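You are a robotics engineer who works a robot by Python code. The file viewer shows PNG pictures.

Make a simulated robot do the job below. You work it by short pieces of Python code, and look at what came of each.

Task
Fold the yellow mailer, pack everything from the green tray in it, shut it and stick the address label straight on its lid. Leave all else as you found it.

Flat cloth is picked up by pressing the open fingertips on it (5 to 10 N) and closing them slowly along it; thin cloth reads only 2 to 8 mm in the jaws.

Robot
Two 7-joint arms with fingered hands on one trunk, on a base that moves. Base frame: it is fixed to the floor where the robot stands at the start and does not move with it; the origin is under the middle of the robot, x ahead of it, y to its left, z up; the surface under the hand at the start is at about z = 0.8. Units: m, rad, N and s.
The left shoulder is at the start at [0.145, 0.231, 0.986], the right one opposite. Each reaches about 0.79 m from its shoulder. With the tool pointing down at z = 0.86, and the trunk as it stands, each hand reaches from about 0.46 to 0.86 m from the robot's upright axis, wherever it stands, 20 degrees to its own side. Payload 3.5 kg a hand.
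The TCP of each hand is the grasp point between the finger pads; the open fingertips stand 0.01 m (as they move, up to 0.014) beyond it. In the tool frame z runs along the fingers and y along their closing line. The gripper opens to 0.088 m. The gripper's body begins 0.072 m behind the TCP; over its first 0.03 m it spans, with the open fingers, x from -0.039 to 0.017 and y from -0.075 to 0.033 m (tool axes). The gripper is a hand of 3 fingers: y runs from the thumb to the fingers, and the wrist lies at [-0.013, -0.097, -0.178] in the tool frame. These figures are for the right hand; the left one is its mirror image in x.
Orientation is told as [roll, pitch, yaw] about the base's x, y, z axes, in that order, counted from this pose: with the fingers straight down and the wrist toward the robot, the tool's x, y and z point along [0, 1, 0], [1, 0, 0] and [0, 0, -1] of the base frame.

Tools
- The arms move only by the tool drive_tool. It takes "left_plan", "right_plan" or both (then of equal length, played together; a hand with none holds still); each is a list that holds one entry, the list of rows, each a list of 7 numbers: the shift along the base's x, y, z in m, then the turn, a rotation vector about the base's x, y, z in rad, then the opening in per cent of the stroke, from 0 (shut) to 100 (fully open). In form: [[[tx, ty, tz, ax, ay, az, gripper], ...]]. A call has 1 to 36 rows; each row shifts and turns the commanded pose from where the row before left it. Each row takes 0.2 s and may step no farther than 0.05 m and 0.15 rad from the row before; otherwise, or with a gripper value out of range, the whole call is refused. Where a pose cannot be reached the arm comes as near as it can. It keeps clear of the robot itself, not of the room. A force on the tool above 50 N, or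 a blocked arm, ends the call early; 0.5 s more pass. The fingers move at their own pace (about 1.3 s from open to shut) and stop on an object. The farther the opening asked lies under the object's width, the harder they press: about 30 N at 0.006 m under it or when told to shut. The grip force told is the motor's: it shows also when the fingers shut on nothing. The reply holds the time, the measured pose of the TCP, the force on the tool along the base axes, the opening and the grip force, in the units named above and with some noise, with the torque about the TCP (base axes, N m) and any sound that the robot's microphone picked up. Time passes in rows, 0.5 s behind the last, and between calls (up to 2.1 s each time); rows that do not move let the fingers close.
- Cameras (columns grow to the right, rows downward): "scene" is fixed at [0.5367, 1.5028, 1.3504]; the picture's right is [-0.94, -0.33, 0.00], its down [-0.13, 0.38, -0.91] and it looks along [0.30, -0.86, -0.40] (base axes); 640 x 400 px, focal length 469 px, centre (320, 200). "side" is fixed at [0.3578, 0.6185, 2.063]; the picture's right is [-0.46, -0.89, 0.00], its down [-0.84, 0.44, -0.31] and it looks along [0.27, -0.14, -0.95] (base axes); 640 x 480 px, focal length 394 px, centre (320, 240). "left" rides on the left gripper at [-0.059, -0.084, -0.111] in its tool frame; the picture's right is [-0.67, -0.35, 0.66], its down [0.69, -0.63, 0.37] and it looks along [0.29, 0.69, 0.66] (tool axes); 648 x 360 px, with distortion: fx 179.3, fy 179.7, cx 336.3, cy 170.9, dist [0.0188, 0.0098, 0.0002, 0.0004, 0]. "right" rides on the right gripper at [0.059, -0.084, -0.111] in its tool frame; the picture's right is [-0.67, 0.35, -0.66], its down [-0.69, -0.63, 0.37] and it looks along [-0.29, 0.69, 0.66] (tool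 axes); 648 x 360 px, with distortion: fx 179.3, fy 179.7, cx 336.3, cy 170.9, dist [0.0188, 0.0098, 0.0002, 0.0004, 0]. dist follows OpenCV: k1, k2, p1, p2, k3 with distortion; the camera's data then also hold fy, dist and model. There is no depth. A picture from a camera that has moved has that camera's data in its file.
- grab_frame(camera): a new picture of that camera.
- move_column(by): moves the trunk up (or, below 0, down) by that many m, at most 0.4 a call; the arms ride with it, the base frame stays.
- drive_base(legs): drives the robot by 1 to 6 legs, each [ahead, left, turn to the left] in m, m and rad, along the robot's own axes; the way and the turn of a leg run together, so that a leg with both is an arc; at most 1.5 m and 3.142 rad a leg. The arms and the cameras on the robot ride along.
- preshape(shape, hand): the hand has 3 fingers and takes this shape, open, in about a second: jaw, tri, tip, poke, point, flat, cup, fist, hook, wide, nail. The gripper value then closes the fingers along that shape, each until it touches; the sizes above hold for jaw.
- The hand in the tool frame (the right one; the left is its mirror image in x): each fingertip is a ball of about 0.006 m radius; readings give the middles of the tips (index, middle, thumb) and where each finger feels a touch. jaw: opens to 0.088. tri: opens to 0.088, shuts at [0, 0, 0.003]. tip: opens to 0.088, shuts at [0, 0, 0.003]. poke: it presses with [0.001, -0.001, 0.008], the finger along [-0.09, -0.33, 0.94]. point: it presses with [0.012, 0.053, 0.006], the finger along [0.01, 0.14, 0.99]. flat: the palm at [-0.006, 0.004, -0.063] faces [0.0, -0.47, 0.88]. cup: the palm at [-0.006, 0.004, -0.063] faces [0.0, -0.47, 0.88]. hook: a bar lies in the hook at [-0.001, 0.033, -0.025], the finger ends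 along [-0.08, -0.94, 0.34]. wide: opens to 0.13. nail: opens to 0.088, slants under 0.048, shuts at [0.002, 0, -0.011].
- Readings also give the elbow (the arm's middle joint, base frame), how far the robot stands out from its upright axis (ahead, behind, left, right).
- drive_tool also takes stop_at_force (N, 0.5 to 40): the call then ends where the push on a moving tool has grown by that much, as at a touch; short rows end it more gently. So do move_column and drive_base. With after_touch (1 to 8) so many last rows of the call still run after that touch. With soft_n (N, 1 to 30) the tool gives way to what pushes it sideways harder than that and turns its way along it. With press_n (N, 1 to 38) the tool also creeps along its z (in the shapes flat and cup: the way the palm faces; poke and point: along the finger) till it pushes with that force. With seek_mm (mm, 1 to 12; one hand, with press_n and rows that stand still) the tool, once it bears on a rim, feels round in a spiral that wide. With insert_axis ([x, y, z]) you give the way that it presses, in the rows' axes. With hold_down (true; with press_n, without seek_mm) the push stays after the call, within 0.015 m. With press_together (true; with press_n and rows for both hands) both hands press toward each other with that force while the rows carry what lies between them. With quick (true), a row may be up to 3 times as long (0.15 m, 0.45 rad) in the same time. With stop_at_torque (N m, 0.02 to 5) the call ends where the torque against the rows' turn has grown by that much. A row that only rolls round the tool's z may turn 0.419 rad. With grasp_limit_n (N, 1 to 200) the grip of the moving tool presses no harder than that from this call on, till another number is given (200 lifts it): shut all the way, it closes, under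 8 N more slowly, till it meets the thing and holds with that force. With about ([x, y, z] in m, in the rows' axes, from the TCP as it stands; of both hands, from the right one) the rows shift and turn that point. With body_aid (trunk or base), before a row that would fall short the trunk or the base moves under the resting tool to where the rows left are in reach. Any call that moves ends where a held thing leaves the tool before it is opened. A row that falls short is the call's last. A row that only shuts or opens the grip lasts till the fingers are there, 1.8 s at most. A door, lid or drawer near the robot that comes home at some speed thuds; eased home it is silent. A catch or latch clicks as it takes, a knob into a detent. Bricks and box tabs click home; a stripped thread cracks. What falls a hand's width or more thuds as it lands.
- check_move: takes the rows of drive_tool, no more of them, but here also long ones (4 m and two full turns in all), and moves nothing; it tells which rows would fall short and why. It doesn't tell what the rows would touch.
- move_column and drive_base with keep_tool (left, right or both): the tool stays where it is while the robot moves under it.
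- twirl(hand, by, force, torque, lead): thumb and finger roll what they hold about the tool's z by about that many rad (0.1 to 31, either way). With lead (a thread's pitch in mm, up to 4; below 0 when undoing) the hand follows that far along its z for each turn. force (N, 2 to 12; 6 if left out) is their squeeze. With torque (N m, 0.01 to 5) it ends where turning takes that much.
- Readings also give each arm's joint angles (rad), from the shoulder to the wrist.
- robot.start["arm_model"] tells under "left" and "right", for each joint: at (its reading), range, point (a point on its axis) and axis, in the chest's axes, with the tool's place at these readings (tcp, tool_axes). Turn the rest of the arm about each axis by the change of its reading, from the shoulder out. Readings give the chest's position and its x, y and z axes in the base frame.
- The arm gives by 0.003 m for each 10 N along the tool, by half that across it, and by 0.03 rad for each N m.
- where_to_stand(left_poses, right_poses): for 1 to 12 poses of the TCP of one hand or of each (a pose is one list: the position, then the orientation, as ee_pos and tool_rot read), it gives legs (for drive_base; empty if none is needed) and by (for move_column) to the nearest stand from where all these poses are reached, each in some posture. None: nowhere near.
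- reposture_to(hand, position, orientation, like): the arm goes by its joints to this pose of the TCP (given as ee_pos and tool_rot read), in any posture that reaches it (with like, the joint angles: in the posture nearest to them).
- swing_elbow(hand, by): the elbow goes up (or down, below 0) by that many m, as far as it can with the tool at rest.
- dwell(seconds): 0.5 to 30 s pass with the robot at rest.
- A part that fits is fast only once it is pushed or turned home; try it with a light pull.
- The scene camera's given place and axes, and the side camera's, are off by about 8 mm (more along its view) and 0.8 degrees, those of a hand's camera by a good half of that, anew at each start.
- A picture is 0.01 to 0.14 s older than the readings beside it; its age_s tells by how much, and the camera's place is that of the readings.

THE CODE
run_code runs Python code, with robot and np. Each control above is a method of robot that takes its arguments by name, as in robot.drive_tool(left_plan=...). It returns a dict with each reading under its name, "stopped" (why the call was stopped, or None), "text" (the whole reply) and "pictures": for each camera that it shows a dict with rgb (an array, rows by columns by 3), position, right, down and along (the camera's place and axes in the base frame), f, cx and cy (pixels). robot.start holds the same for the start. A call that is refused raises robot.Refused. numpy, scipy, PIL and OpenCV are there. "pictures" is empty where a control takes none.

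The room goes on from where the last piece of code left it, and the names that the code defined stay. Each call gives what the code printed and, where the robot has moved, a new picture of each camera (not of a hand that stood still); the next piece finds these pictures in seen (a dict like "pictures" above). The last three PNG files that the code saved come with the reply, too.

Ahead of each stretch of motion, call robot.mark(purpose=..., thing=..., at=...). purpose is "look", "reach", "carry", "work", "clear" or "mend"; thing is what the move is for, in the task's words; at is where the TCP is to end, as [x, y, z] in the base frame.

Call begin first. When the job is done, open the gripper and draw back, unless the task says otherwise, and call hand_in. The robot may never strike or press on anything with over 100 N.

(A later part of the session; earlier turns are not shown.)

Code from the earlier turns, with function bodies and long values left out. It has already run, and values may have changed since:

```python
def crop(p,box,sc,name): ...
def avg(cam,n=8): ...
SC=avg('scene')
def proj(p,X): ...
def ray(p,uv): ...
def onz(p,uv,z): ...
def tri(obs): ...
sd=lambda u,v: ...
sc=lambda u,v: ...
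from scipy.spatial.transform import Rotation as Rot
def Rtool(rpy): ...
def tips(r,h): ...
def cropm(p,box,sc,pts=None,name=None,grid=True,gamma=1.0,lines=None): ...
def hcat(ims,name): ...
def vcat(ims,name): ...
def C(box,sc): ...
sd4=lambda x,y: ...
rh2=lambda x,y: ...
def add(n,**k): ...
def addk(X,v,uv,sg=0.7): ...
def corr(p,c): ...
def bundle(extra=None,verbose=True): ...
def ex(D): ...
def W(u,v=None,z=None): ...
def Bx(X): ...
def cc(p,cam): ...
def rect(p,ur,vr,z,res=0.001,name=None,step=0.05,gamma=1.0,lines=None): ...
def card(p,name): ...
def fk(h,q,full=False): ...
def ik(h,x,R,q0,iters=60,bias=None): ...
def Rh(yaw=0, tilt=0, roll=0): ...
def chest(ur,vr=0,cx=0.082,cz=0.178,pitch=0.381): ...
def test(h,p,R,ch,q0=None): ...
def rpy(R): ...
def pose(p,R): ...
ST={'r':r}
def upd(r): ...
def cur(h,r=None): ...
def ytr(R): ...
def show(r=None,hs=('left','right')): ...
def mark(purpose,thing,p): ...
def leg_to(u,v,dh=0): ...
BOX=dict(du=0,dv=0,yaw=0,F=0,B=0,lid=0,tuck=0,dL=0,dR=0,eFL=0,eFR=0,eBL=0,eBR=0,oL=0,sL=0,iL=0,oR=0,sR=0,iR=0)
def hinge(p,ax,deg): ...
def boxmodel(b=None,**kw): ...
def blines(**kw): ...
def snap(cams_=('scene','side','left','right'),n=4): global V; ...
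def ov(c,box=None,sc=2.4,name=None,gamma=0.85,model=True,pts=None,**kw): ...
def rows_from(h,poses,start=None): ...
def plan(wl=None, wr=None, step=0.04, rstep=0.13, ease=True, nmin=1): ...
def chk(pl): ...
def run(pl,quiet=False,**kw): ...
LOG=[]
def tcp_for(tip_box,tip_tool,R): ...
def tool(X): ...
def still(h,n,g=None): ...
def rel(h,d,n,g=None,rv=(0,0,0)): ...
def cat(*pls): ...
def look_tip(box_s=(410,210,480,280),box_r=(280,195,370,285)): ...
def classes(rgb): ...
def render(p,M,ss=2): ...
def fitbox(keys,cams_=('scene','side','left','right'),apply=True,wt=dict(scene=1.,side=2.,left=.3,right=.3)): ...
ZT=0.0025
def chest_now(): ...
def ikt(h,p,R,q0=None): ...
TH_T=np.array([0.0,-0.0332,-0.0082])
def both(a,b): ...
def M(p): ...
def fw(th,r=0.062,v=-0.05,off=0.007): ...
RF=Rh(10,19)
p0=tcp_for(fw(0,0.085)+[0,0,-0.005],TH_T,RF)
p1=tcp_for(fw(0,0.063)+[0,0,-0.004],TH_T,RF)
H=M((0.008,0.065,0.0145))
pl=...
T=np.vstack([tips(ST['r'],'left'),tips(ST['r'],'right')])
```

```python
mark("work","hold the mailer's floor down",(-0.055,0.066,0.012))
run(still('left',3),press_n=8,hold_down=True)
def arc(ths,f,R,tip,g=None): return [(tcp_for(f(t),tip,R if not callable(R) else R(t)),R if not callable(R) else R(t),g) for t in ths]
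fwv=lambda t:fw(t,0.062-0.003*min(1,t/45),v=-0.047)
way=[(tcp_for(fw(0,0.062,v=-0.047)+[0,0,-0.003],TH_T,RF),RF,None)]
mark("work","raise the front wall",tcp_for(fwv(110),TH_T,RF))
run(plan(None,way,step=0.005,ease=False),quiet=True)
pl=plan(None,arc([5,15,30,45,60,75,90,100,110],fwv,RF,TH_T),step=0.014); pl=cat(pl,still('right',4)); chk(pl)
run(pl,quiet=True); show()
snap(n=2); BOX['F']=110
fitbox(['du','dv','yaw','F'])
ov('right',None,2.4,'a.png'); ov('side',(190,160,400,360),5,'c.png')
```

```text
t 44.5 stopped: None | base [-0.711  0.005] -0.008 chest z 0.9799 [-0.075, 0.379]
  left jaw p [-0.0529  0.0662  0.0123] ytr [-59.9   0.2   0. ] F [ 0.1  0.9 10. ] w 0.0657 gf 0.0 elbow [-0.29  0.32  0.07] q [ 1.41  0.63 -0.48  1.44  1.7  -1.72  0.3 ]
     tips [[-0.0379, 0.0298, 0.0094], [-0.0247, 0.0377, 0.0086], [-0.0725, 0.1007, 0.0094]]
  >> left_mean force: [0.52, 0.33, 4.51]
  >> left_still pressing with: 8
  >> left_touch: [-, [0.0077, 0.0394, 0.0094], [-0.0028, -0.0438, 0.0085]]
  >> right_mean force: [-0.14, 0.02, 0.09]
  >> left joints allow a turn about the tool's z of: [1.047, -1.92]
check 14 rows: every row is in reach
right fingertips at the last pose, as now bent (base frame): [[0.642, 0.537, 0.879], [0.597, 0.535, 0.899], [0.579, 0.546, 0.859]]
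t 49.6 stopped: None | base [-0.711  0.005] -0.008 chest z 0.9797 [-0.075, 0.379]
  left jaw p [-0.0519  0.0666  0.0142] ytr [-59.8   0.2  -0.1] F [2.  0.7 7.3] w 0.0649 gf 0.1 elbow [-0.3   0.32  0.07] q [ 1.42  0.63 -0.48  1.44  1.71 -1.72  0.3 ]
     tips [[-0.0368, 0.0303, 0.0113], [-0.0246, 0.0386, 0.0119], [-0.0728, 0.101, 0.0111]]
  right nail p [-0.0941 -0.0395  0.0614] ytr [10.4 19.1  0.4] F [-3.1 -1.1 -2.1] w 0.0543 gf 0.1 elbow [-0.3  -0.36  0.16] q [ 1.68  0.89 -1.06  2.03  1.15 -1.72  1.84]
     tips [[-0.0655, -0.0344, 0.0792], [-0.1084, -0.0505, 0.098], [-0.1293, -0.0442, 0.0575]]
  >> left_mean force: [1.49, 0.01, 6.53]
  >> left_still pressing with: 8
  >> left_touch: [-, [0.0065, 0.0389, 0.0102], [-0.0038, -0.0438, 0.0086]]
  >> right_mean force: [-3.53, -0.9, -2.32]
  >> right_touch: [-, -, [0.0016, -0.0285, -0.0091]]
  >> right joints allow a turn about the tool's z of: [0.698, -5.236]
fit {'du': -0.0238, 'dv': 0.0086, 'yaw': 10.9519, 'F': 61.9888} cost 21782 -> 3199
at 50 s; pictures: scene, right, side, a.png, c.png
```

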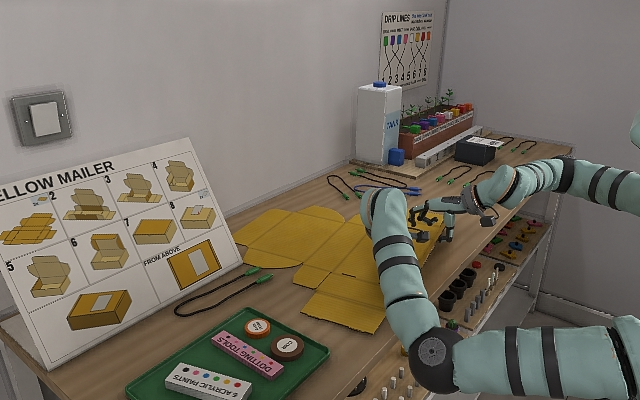

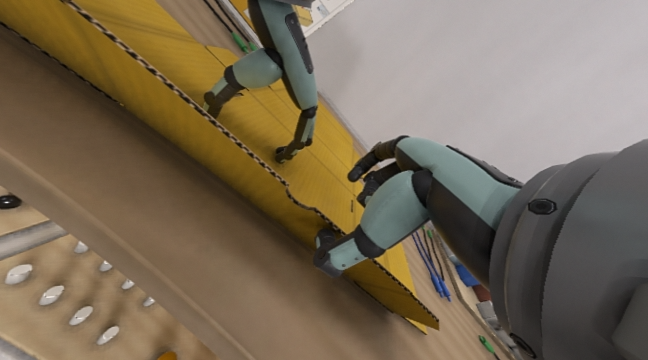

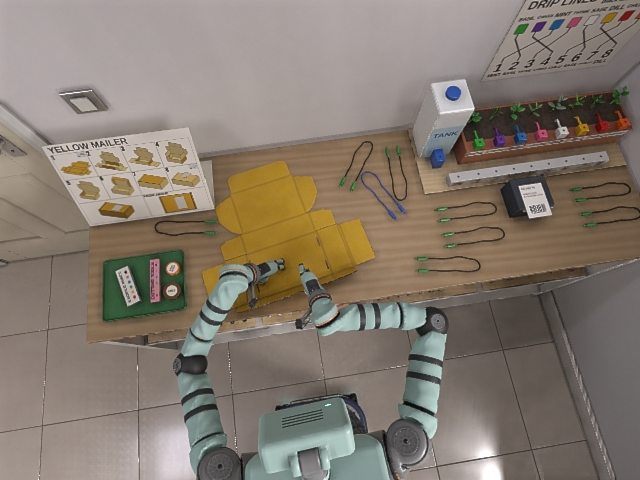

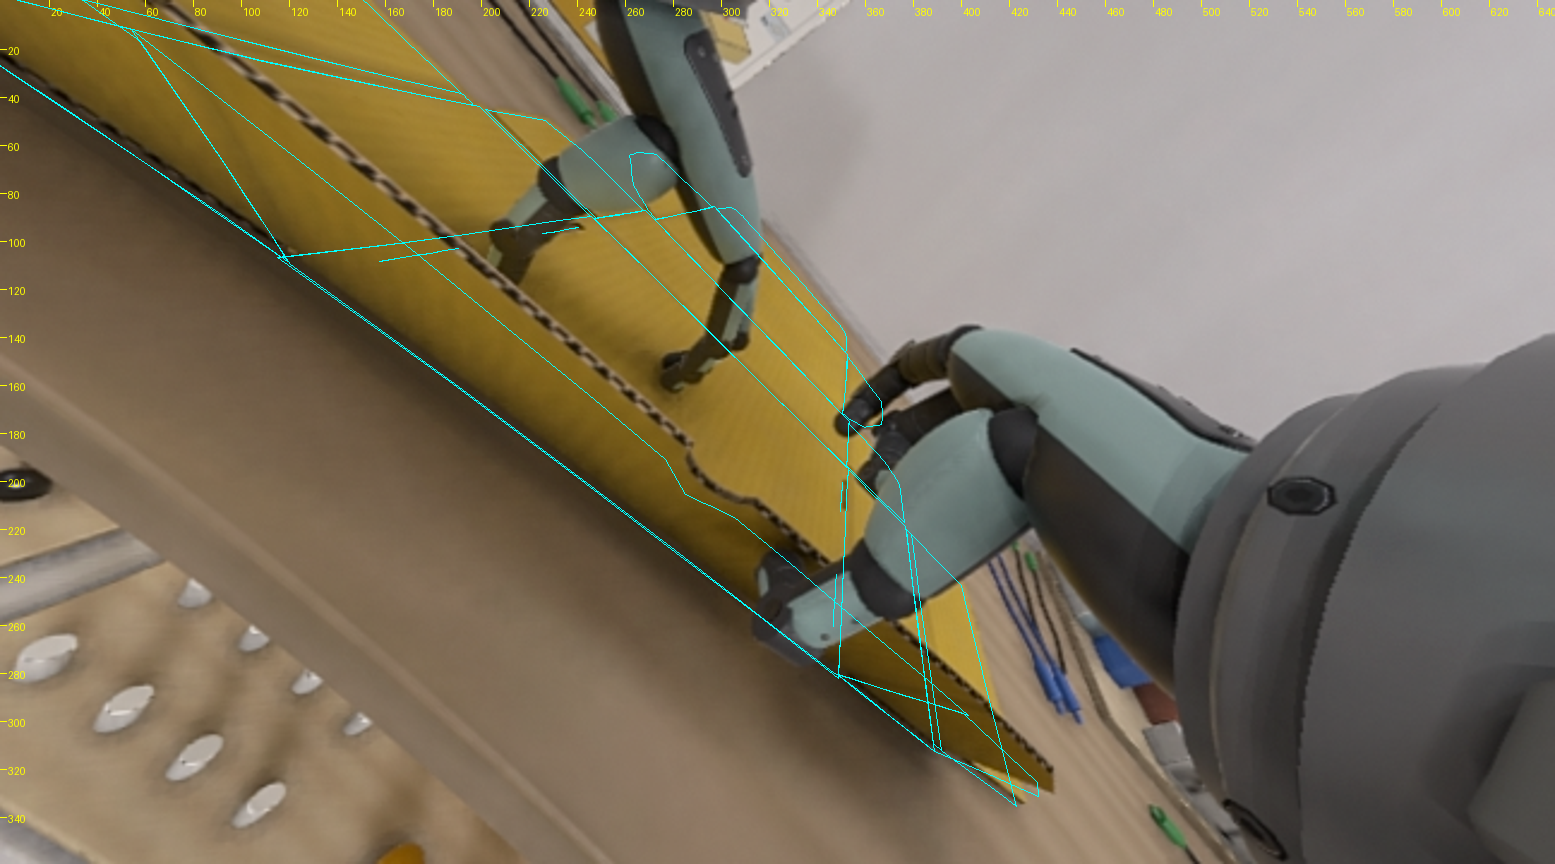

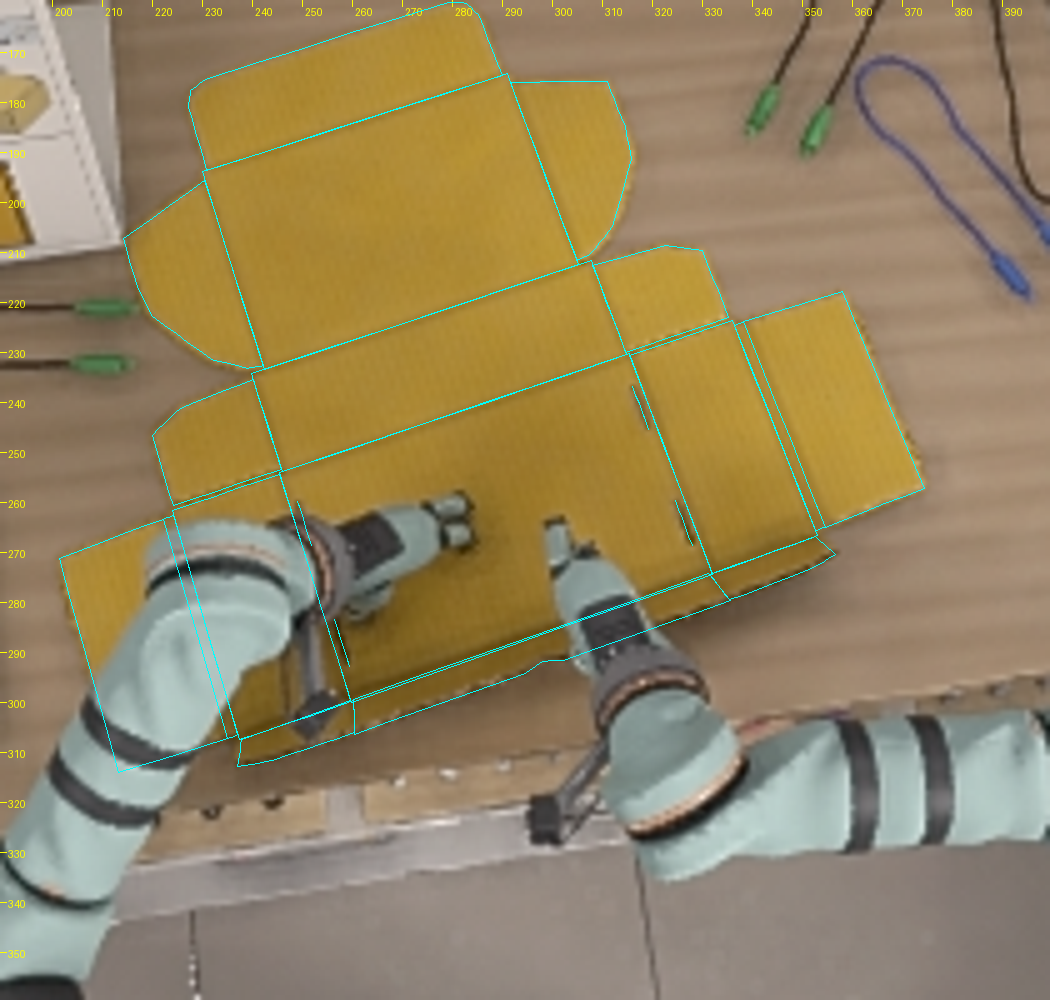

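```python
mark("work","hold the mailer's floor down",(-0.052,0.066,0.012))
run(still('left',5),press_n=24,hold_down=True,quiet=True); show()
snap(n=2); BOX['F']=67
fitbox(['du','dv','yaw','F'])
def Mi(p): return Rot.from_euler('z',-BOX['yaw'],degrees=True).apply(np.array(p,float)-np.array([BOX['du'],BOX['dv'],0]))
print(Mi(Bx(tips(ST['r'],'left'))),Mi(Bx(tips(ST['r'],'right'))))
ov('right',None,2.4,'a.png'); hcat([ov('scene',(170,200,330,320),5,None,model=False),cropm(SC,(170,200,330,320),5,gamma=0.85)],'c.png')
```

```text
t 51.1 stopped: None | base [-0.7109  0.0051] -0.008 chest z 0.9794 [-0.075, 0.379]
  left jaw p [-0.0537  0.0646  0.0118] ytr [-59.6   0.5   0.2] F [ 2.2  0.5 24.8] w 0.064 gf 0.1 elbow [-0.29  0.32  0.07] q [ 1.41  0.62 -0.48  1.44  1.7  -1.7   0.29]
     tips [[-0.0385, 0.0283, 0.0091], [-0.0263, 0.037, 0.0094], [-0.0743, 0.0995, 0.0095]]
  right nail p [-0.094  -0.0398  0.062 ] ytr [10.4 19.1  0.3] F [-2.6 -1.8 -2.2] w 0.0546 gf 0.3 elbow [-0.3  -0.36  0.16] q [ 1.68  0.89 -1.06  2.02  1.14 -1.72  1.83]
     tips [[-0.0654, -0.0347, 0.0798], [-0.1083, -0.0508, 0.0986], [-0.1292, -0.0445, 0.0581]]
  >> left_mean force: [1.45, -0.35, 20.43]
  >> left_still pressing with: 24
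  >> left_touch: [-, [0.007, 0.0393, 0.0088], [-0.0037, -0.0451, 0.0087]]
  >> right_mean force: [-2.5, -0.26, -2.62]
  >> right_touch: [-, -, [0.0025, -0.0289, -0.0078]]
  >> left joints allow a turn about the tool's z of: [1.047, -1.745]
fit {'du': -0.0242, 'dv': 0.009, 'yaw': 10.8948, 'F': 64.7066} cost 4525 -> 2574
[[-0.0104  0.0217  0.0091]
 [ 0.0033  0.0279  0.0094]
 [-0.0321  0.0984  0.0095]] [[-0.0487 -0.0351  0.0798]
 [-0.0939 -0.0428  0.0986]
 [-0.1133 -0.0327  0.0581]]
at 51 s; pictures: scene, side, a.png, c.png
```

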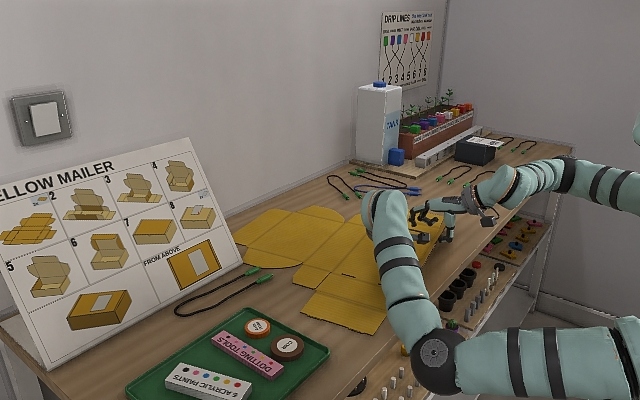

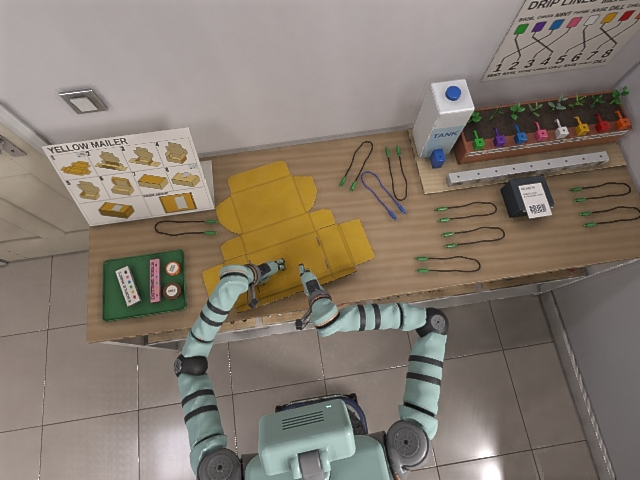

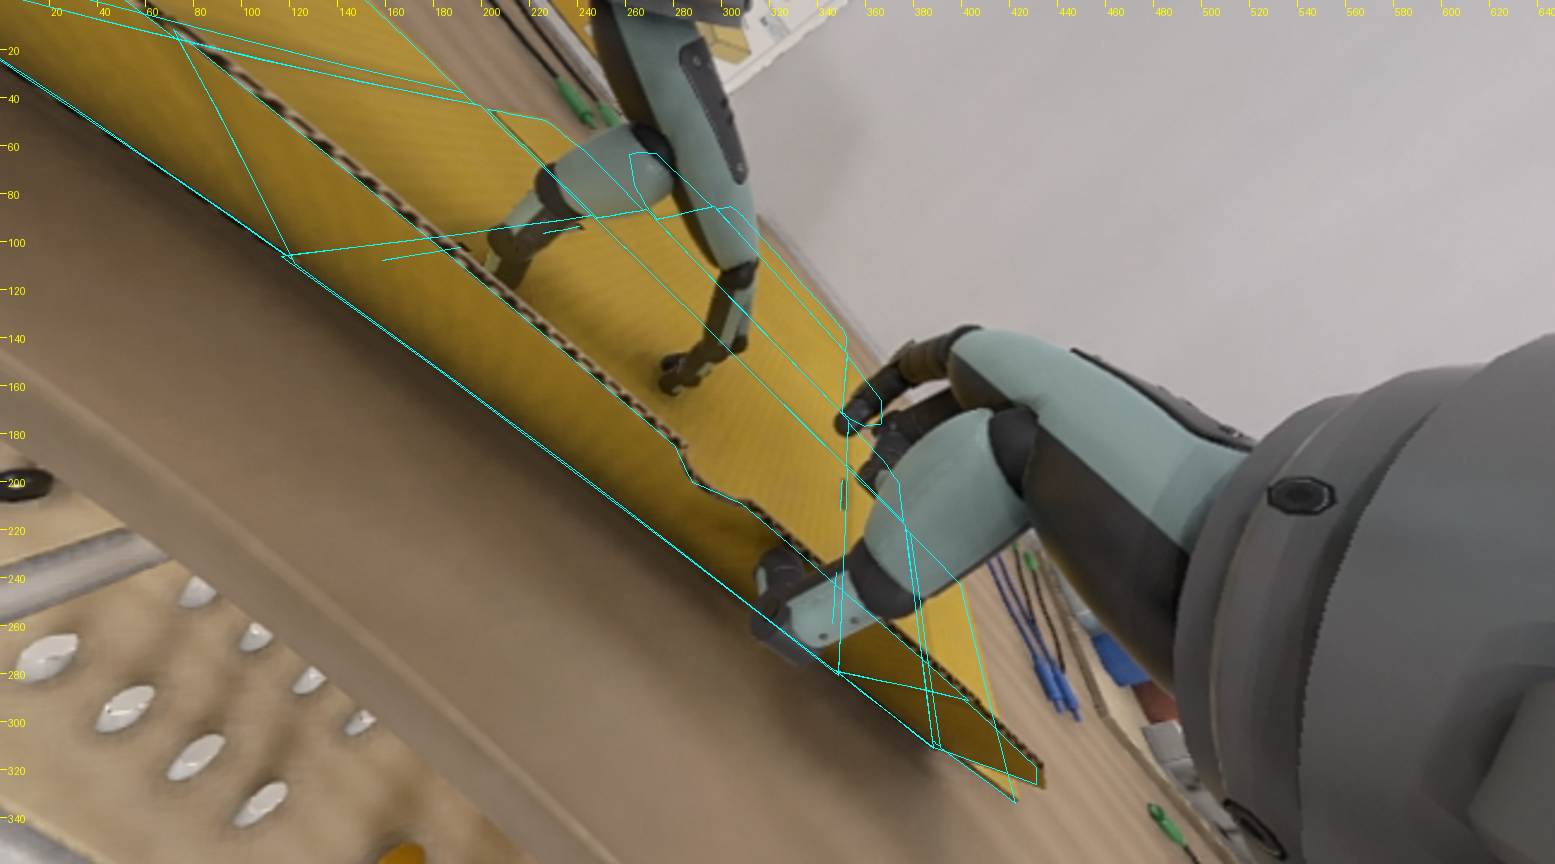

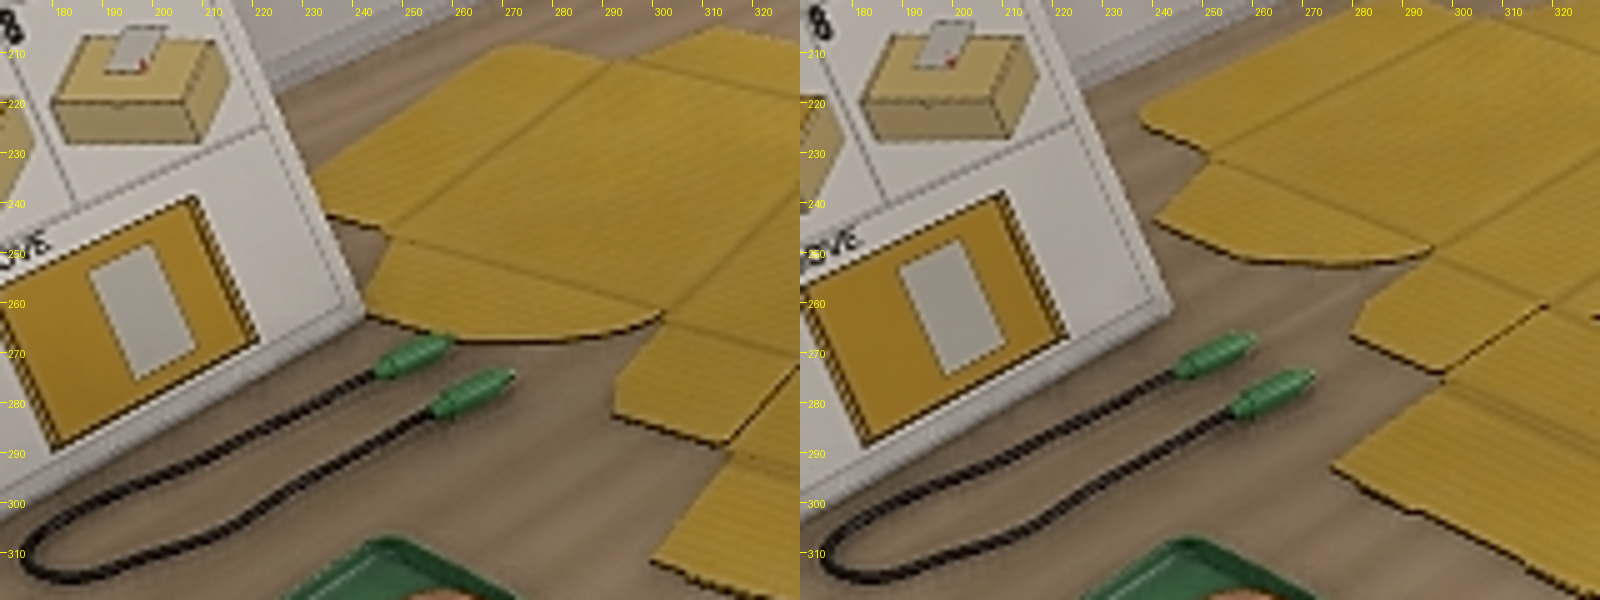

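```python
RF2=lambda t:Rh(10+min(1,(t-66)/30)*8,19)
fwv=lambda t:fw(t,0.063-0.003*min(1,(t-66)/30),v=-0.033)
mark("work","raise the front wall",tcp_for(fwv(115),TH_T,RF2(115)))
pl=plan(None,arc([75,85,95,105,115],fwv,RF2,TH_T),step=0.011); pl=cat(pl,still('right',3))
run(pl,quiet=True); show()
snap(n=2); BOX['F']=112
fitbox(['du','dv','yaw','F'])
print(Mi(Bx(tips(ST['r'],'right'))))
ov('right',None,2.4,'a.png'); ov('left',None,2.4,'c.png')
```

```text
t 53.4 stopped: None | base [-0.711  0.005] -0.008 chest z 0.9795 [-0.075, 0.379]
  left jaw p [-0.0543  0.0648  0.0121] ytr [-59.8   0.2   0. ] F [ 0.5  0.9 25.6] w 0.0635 gf 5.2 elbow [-0.3   0.32  0.07] q [ 1.41  0.62 -0.49  1.43  1.7  -1.71  0.29]
     tips [[-0.0396, 0.032, 0.0076], [-0.0282, 0.0389, 0.0093], [-0.073, 0.0971, 0.0095]]
  right nail p [-0.0494 -0.0242  0.0644] ytr [17.8 18.7 -0.3] F [-2.6 -2.2  0. ] w 0.0543 gf 0.0 elbow [-0.29 -0.35  0.16] q [ 1.7   0.84 -1.05  1.8   1.1  -1.44  1.5 ]
     tips [[-0.0216, -0.0152, 0.082], [-0.0619, -0.0365, 0.1012], [-0.0837, -0.0335, 0.0607]]
  >> left_mean force: [2.1, 0.49, 24.83]
  >> left_still pressing with: 24
  >> left_touch: [[-0.0069, 0.0376, 0.01], [0.0076, 0.0356, 0.0099], [-0.0026, -0.042, 0.009]]
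  >> right_mean force: [-3.7, -0.82, 0.57]
  >> right_touch: [-, -, [-0.0011, -0.0318, 0.0001]]
  >> right joints allow a turn about the tool's z of: [1.047, -2.618]
fit {'du': -0.023, 'dv': 0.0087, 'yaw': 11.0094, 'F': 111.3825} cost 2074 -> 1866
[[-0.0032 -0.0237  0.082 ]
 [-0.0469 -0.0369  0.1012]
 [-0.0676 -0.0298  0.0607]]
at 53 s; pictures: scene, right, side, a.png, c.png
```

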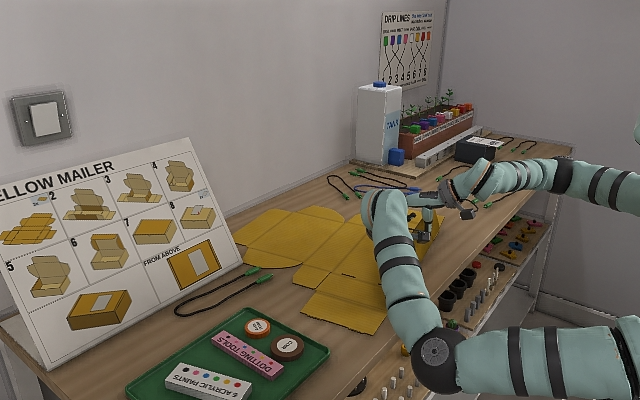

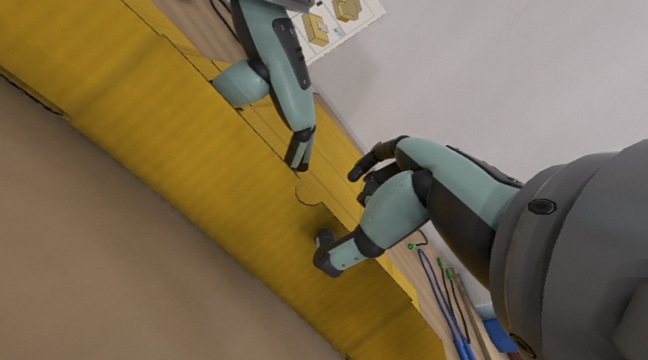

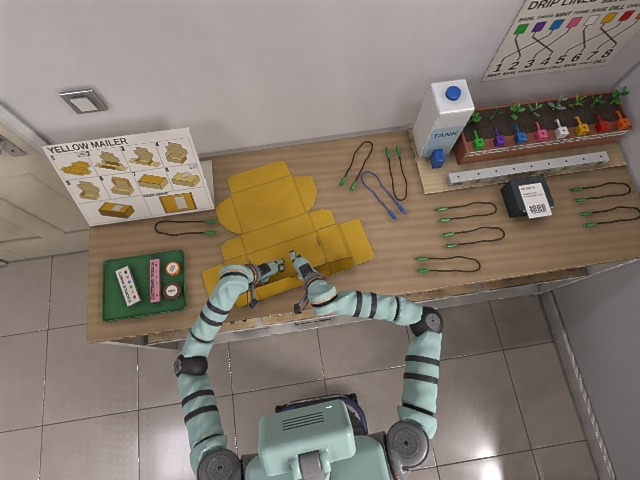

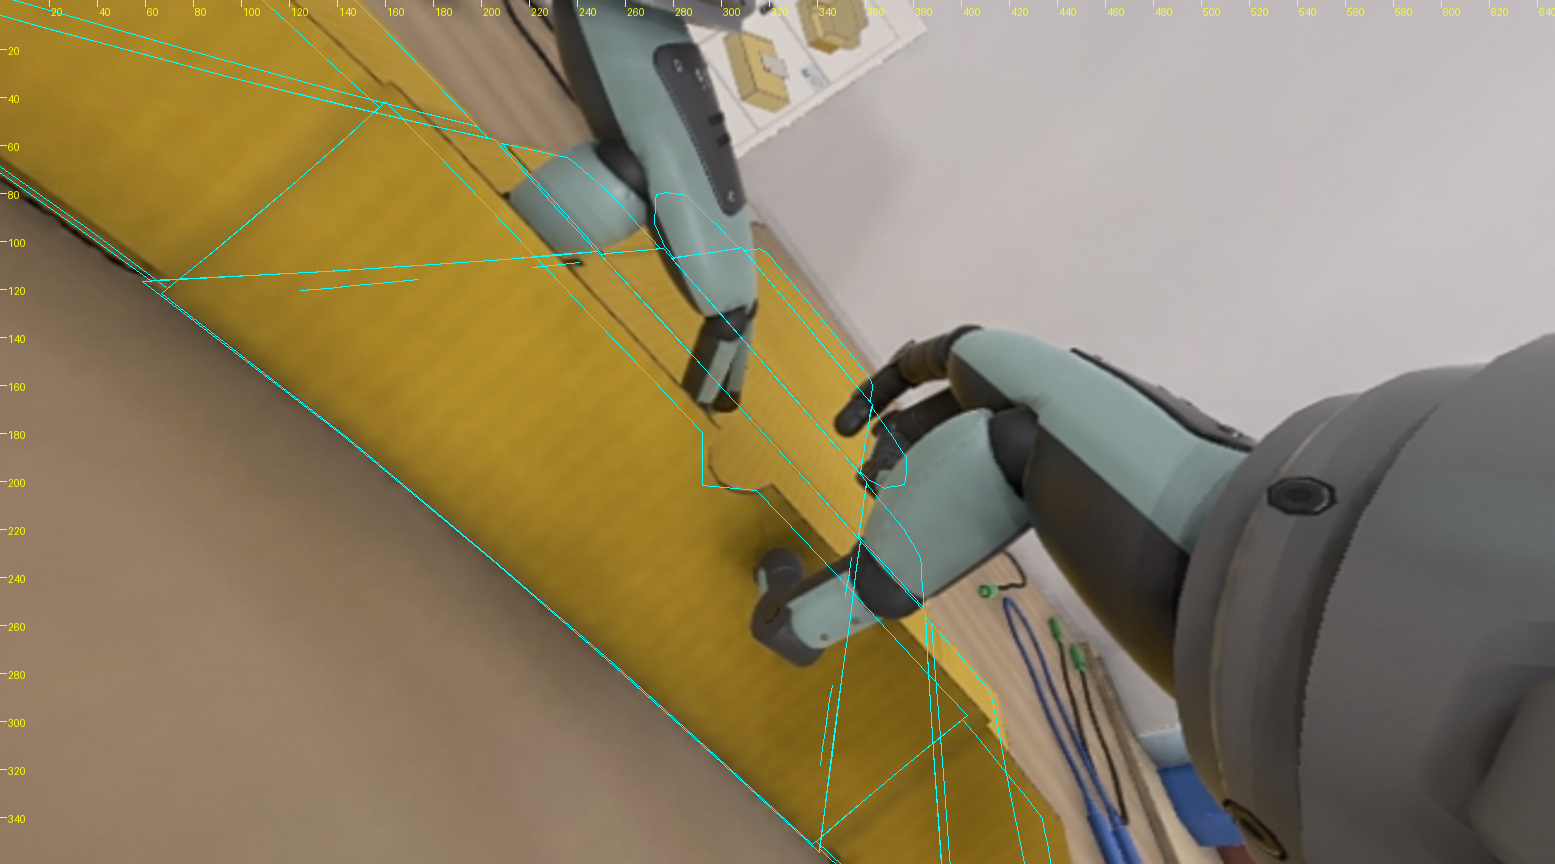

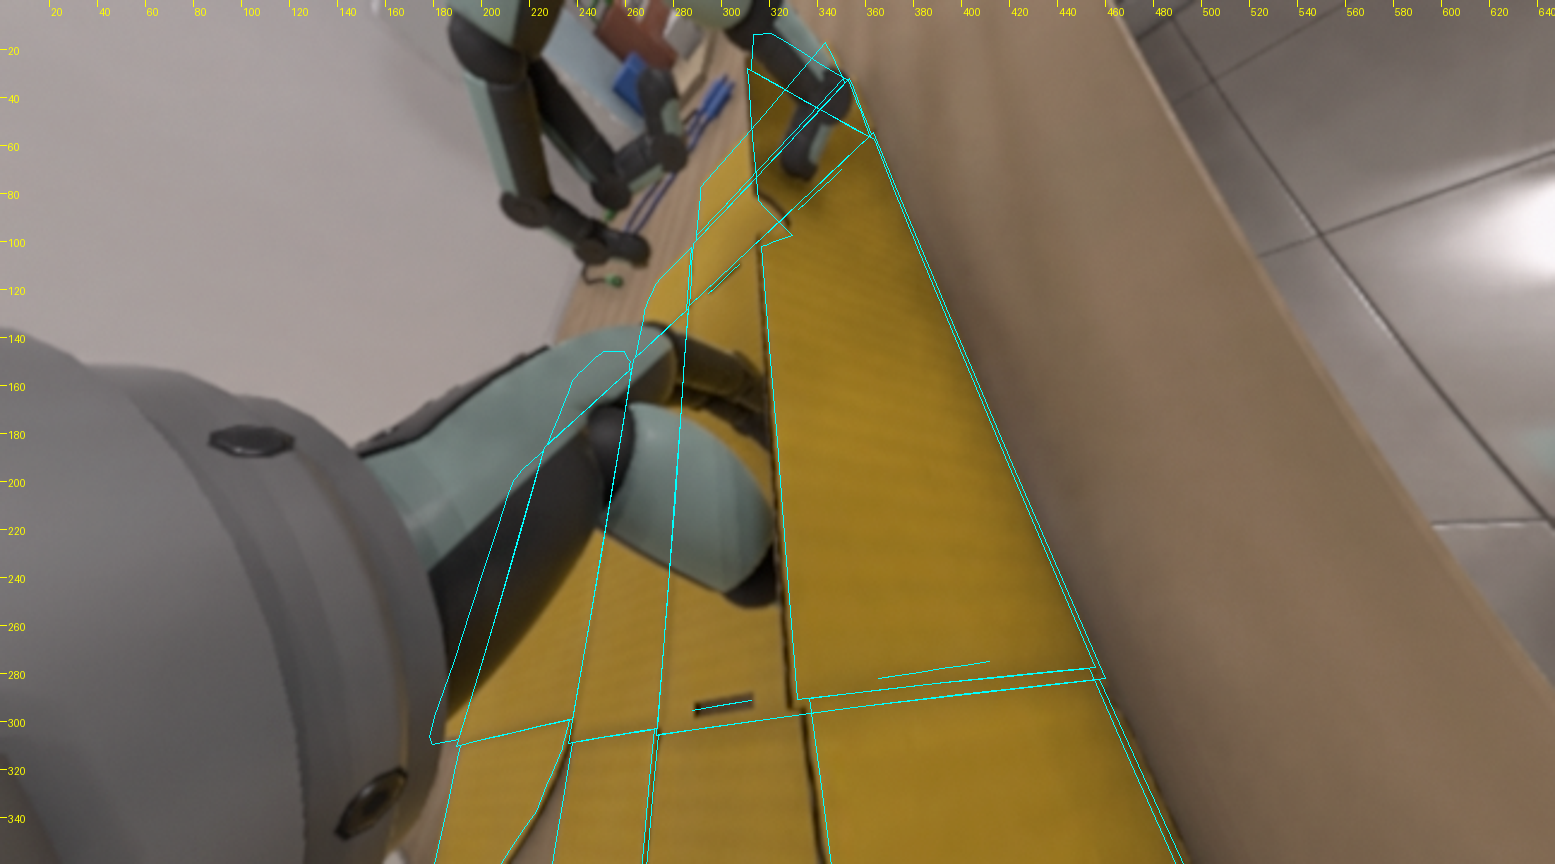

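```python
Rr=RF2(115)
mark("clear","front wall",tcp_for(fwv(72),TH_T,Rr))
pl=plan(None,arc([100,86,72],lambda t:fw(t,0.06,v=-0.033),Rr,TH_T),step=0.012); pl=cat(pl,still('right',2))
run(pl,quiet=True); show(hs=['right'])
snap(n=2); BOX['F']=90
fitbox(['du','dv','yaw','F'])
print(Mi(Bx(tips(ST['r'],'right'))))
ov('right',None,2.4,'a.png'); ov('left',None,2.4,'c.png')
```

```text
t 55.6 stopped: None | base [-0.711  0.005] -0.008 chest z 0.9795 [-0.075, 0.379]
  right nail p [-0.0852 -0.0321  0.0569] ytr [17.7 19.3 -0.1] F [-1.2  0.1 -0.9] w 0.0544 gf 0.0 elbow [-0.3  -0.36  0.15] q [ 1.65  0.9  -1.05  1.98  1.09 -1.52  1.62]
     tips [[-0.0576, -0.0233, 0.0748], [-0.0981, -0.0446, 0.0936], [-0.1188, -0.0414, 0.0531]]
  >> left_mean force: [0.52, 1.17, 24.21]
  >> left_still pressing with: 24
  >> left_touch: [[-0.0086, 0.0382, 0.0096], [0.0083, 0.0372, 0.0096], [-0.0024, -0.0418, 0.0095]]
  >> right_mean force: [-0.8, 0.35, -0.01]
  >> right_touch: [-, -, [0.0011, -0.029, -0.0079]]
  >> right joints allow a turn about the tool's z of: [0.873, -5.061]
fit {'du': -0.0235, 'dv': 0.0102, 'yaw': 11.232, 'F': 72.0937} cost 4973 -> 2514
[[-0.0399 -0.0262  0.0748]
 [-0.0839 -0.0392  0.0936]
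 [-0.1035 -0.032   0.0531]]
at 56 s; pictures: scene, right, side, a.png, c.png
```

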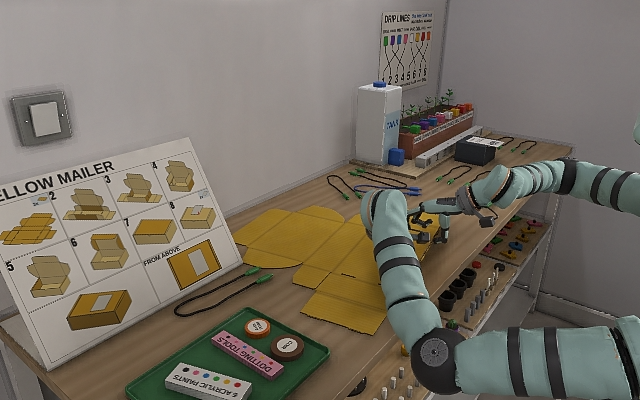

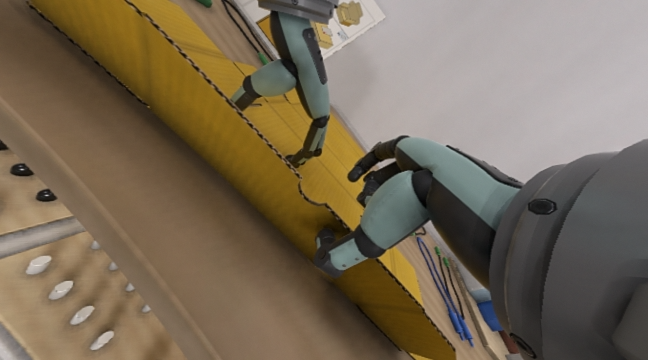

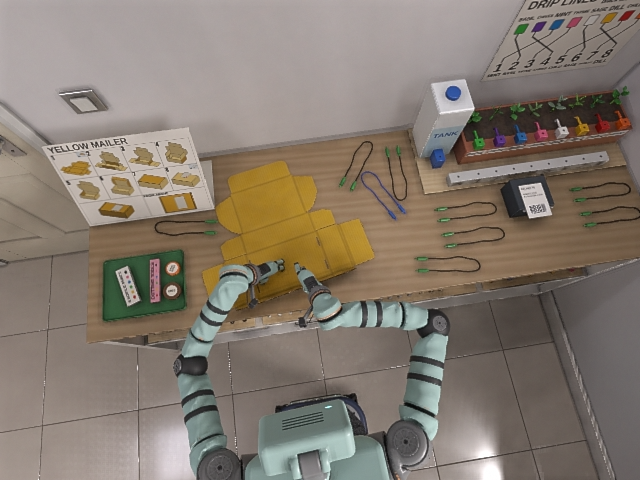

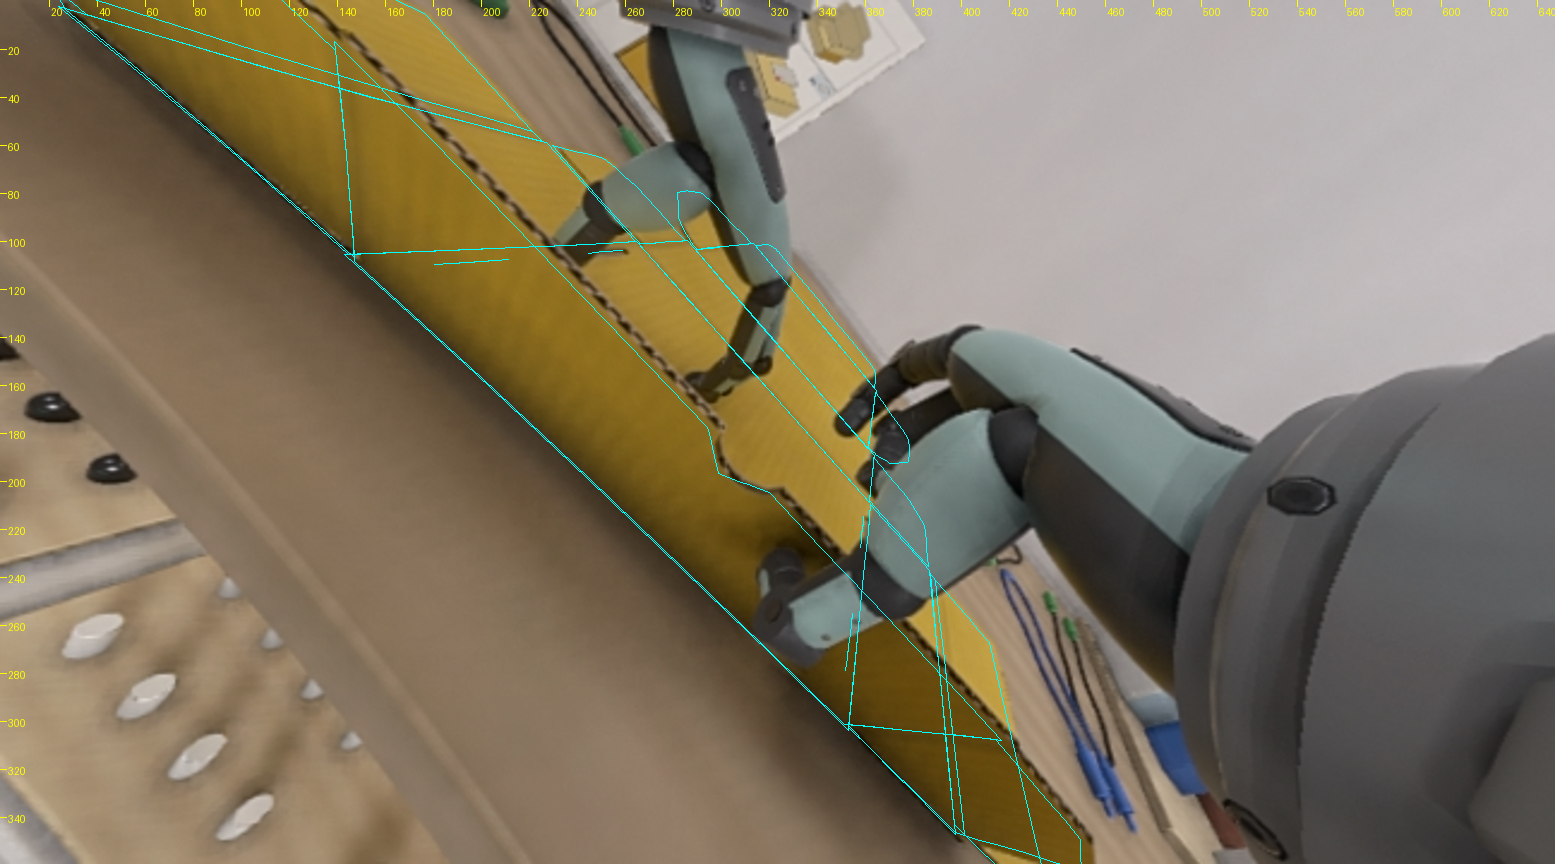

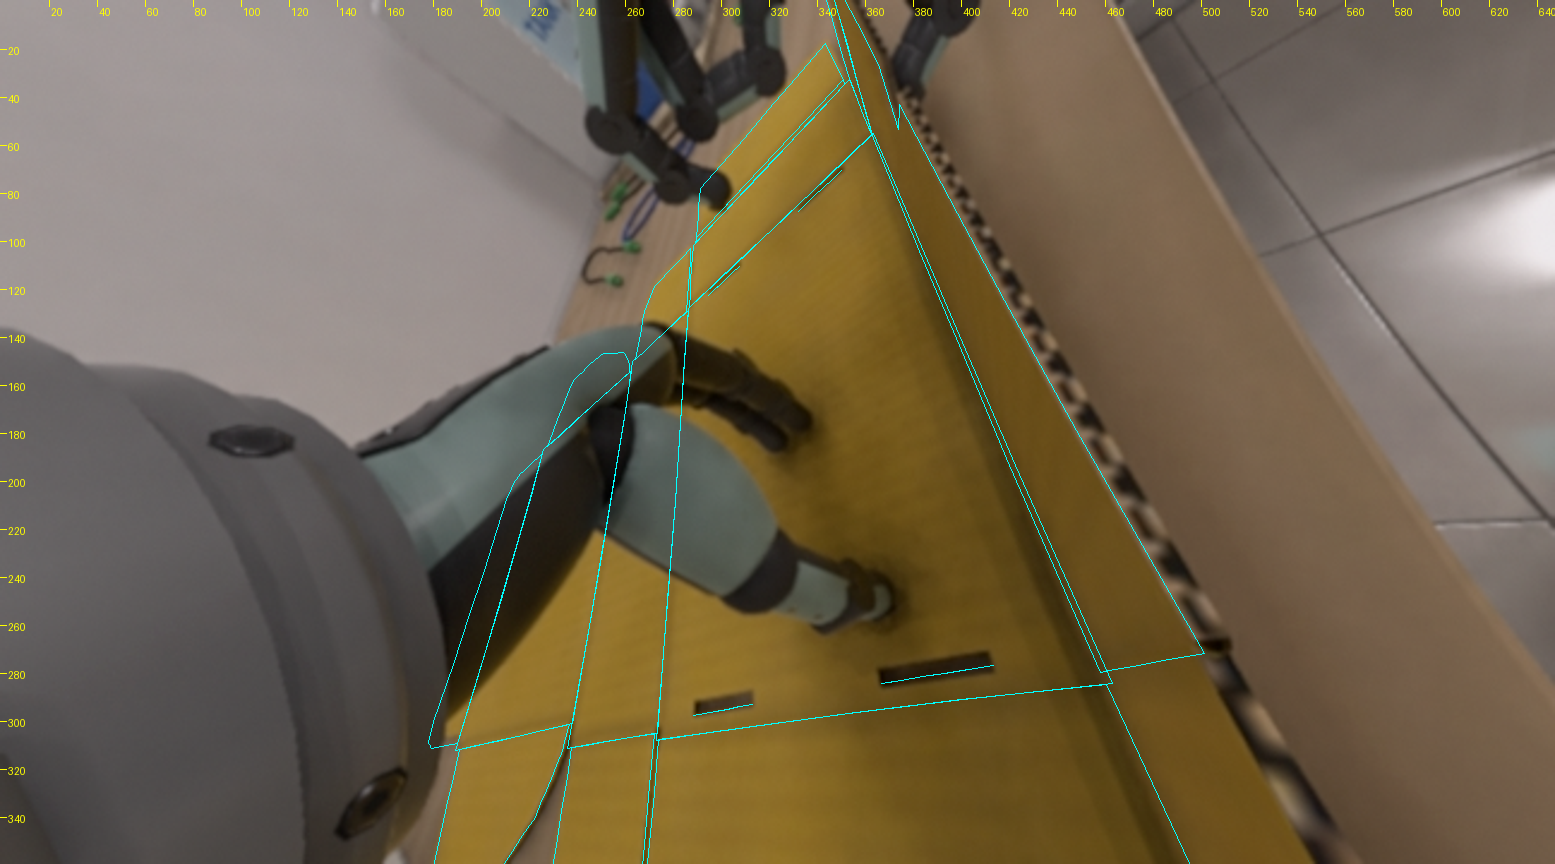

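```python
import inspect
def boxmodel(b=None,**kw):
    b=dict(BOX if b is None else b); b.update(kw); zh=ZT
    M0=hinge((0,0,0),(0,0,1),b['yaw']); M0[:3,3]+=[b['du'],b['dv'],b.get('dz',0)]
    M0=M0@hinge((.0805,0,0),(0,1,0),b.get('pitch',0))@hinge((0,0,0),(1,0,0),b.get('roll',0))
    out={}
    def put(n,M,pts):
        P_=np.array([[*q,ZT,1] for q in pts]); P_=np.vstack([P_,P_[:1]]); out[n]=(P_@M.T)[:,:3]
    put('base',M0,[(-.0795,.1225),(.0795,.1225),(.0795,-.1225),(-.0795,-.1225)])
    MF=M0@hinge((-.0795,0,zh),(0,1,0),b['F']); put('F',MF,[(-.0795,.1195),(-.151,.1195),(-.151,.012),(-.143,.008),(-.140,0),(-.143,-.008),(-.151,-.012),(-.151,-.1195),(-.0795,-.1195)])
    MB=M0@hinge((.0795,0,zh),(0,-1,0),b['B']); put('B',MB,[(.0795,.1195),(.153,.1195),(.153,-.1195),(.0795,-.1195)])
    ML=MB@hinge((.153,0,zh),(0,-1,0),b['lid']); put('lid',ML,[(.153,.1115),(.307,.1115),(.307,-.1115),(.153,-.1115)])
    MT=ML@hinge((.307,0,zh),(0,-1,0),b['tuck']); put('tuck',MT,[(.307,.108),(.358,.107),(.370,.102),(.375,.09),(.375,-.09),(.370,-.102),(.358,-.107),(.307,-.108)])
    for S,g in(('L',1),('R',-1)):
        Md=ML@hinge((0,g*.1115,zh),(g,0,0),b['d'+S]); put('d'+S,Md,[(.156,g*.1115),(.158,g*.122),(.172,g*.143),(.215,g*.172),(.24,g*.176),(.277,g*.176),(.300,g*.1115)])
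        for E,k,M_ in(('F',-1,MF),('B',1,MB)):
            Me=M_@hinge((0,g*.1195,zh),(g,0,0),b['e'+E+S]); put('e'+E+S,Me,[(k*.0825,g*.1195),(k*.0825,g*.1945),(k*.134,g*.1945),(k*.146,g*.172),(k*.149,g*.1195)])
        Mo=M0@hinge((0,g*.1225,zh),(g,0,0),b['o'+S]); put('o'+S,Mo,[(-.0795,g*.1225),(-.0795,g*.196),(.0795,g*.196),(.0795,g*.1225)])
        Ms=Mo@hinge((0,g*.196,zh),(g,0,0),b['s'+S]); put('s'+S,Ms,[(-.076,g*.196),(-.076,g*.203),(.076,g*.203),(.076,g*.196)])
        Mi_=Ms@hinge((0,g*.203,zh),(g,0,0),b['i'+S]); put('i'+S,Mi_,[(-.076,g*.203),(-.0735,g*.2745),(.0735,g*.2745),(.076,g*.203)])
        for k in(-1,1): put('slot%s%d'%(S,k),M0,[(k*.026,g*.1168),(k*.058,g*.1168)])
    return out
ZT=0.003
def fw(th,r=0.06,v=-0.045,off=0.009):
    t=np.radians(th); return M((-0.0795-r*np.cos(t)-off*np.sin(t),v,0.003+r*np.sin(t)-off*np.cos(t)))
Rr=Rh(16,19); H=M((0.042,0.064,0.0145)); RLh=Rh(-69)
pL0,_=cur('left')
mark("reach","hold the mailer's floor down",H)
pl=plan([(pL0,None,75),(pL0+[0.003,0,0.009],None,75),(H+[-0.01,0,0.008],RLh,75),(H,RLh,75)],
        [(tcp_for(fw(56,v=-0.036),TH_T,Rr),Rr),(tcp_for(fw(54,v=-0.04),TH_T,Rr),Rr),(tcp_for(fw(54),TH_T,Rr),Rr),(None,)],step=0.015)
chk(pl); run(pl,quiet=True)
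run(still('left',5),press_n=24,hold_down=True,quiet=True); show()
snap(n=2); BOX['F']=61
fitbox(['du','dv','yaw','F'])
ov('right',None,2.4,'a.png'); ov('left',None,2.4,'c.png')
```

```text
check 7 rows: every row is in reach
left fingertips at the last pose, as now bent (base frame): [[0.744, 0.589, 0.8], [0.758, 0.588, 0.8], [0.746, 0.661, 0.801]]
right fingertips at the last pose, as now bent (base frame): [[0.633, 0.532, 0.865], [0.588, 0.526, 0.885], [0.569, 0.536, 0.845]]
t 58.5 stopped: None | base [-0.7109  0.0051] -0.008 chest z 0.9804 [-0.075, 0.379]
  left jaw p [-0.0343  0.0715  0.0122] ytr [-64.1   0.6   0. ] F [ 3.   2.5 26.3] w 0.0644 gf 0.2 elbow [-0.29  0.31  0.08] q [ 1.45  0.6  -0.47  1.28  1.75 -1.71  0.11]
     tips [[-0.0216, 0.034, 0.0096], [-0.0088, 0.0413, 0.0093], [-0.0515, 0.1076, 0.0096]]
  right nail p [-0.1009 -0.0467  0.0485] ytr [16.3 18.9  0.2] F [-0.9  0.5 -0.2] w 0.0544 gf 0.1 elbow [-0.31 -0.38  0.15] q [ 1.61  0.95 -1.04  2.07  1.09 -1.57  1.69]
     tips [[-0.0729, -0.0386, 0.0662], [-0.1139, -0.059, 0.0852], [-0.1341, -0.0567, 0.0451]]
  >> left_mean force: [2.24, 0.15, 18.7]
  >> left_still pressing with: 24
  >> left_touch: [-, [0.0082, 0.0388, 0.0088], [-0.0031, -0.0444, 0.0069]]
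  >> right_mean force: [0.21, -0.05, 0.3]
  >> left joints allow a turn about the tool's z of: [0.873, -2.094]
fit {'du': -0.0252, 'dv': 0.0092, 'yaw': 10.8133, 'F': 56.8367} cost 4114 -> 3016
at 58 s; pictures: scene, right, left, side, a.png, c.png
```

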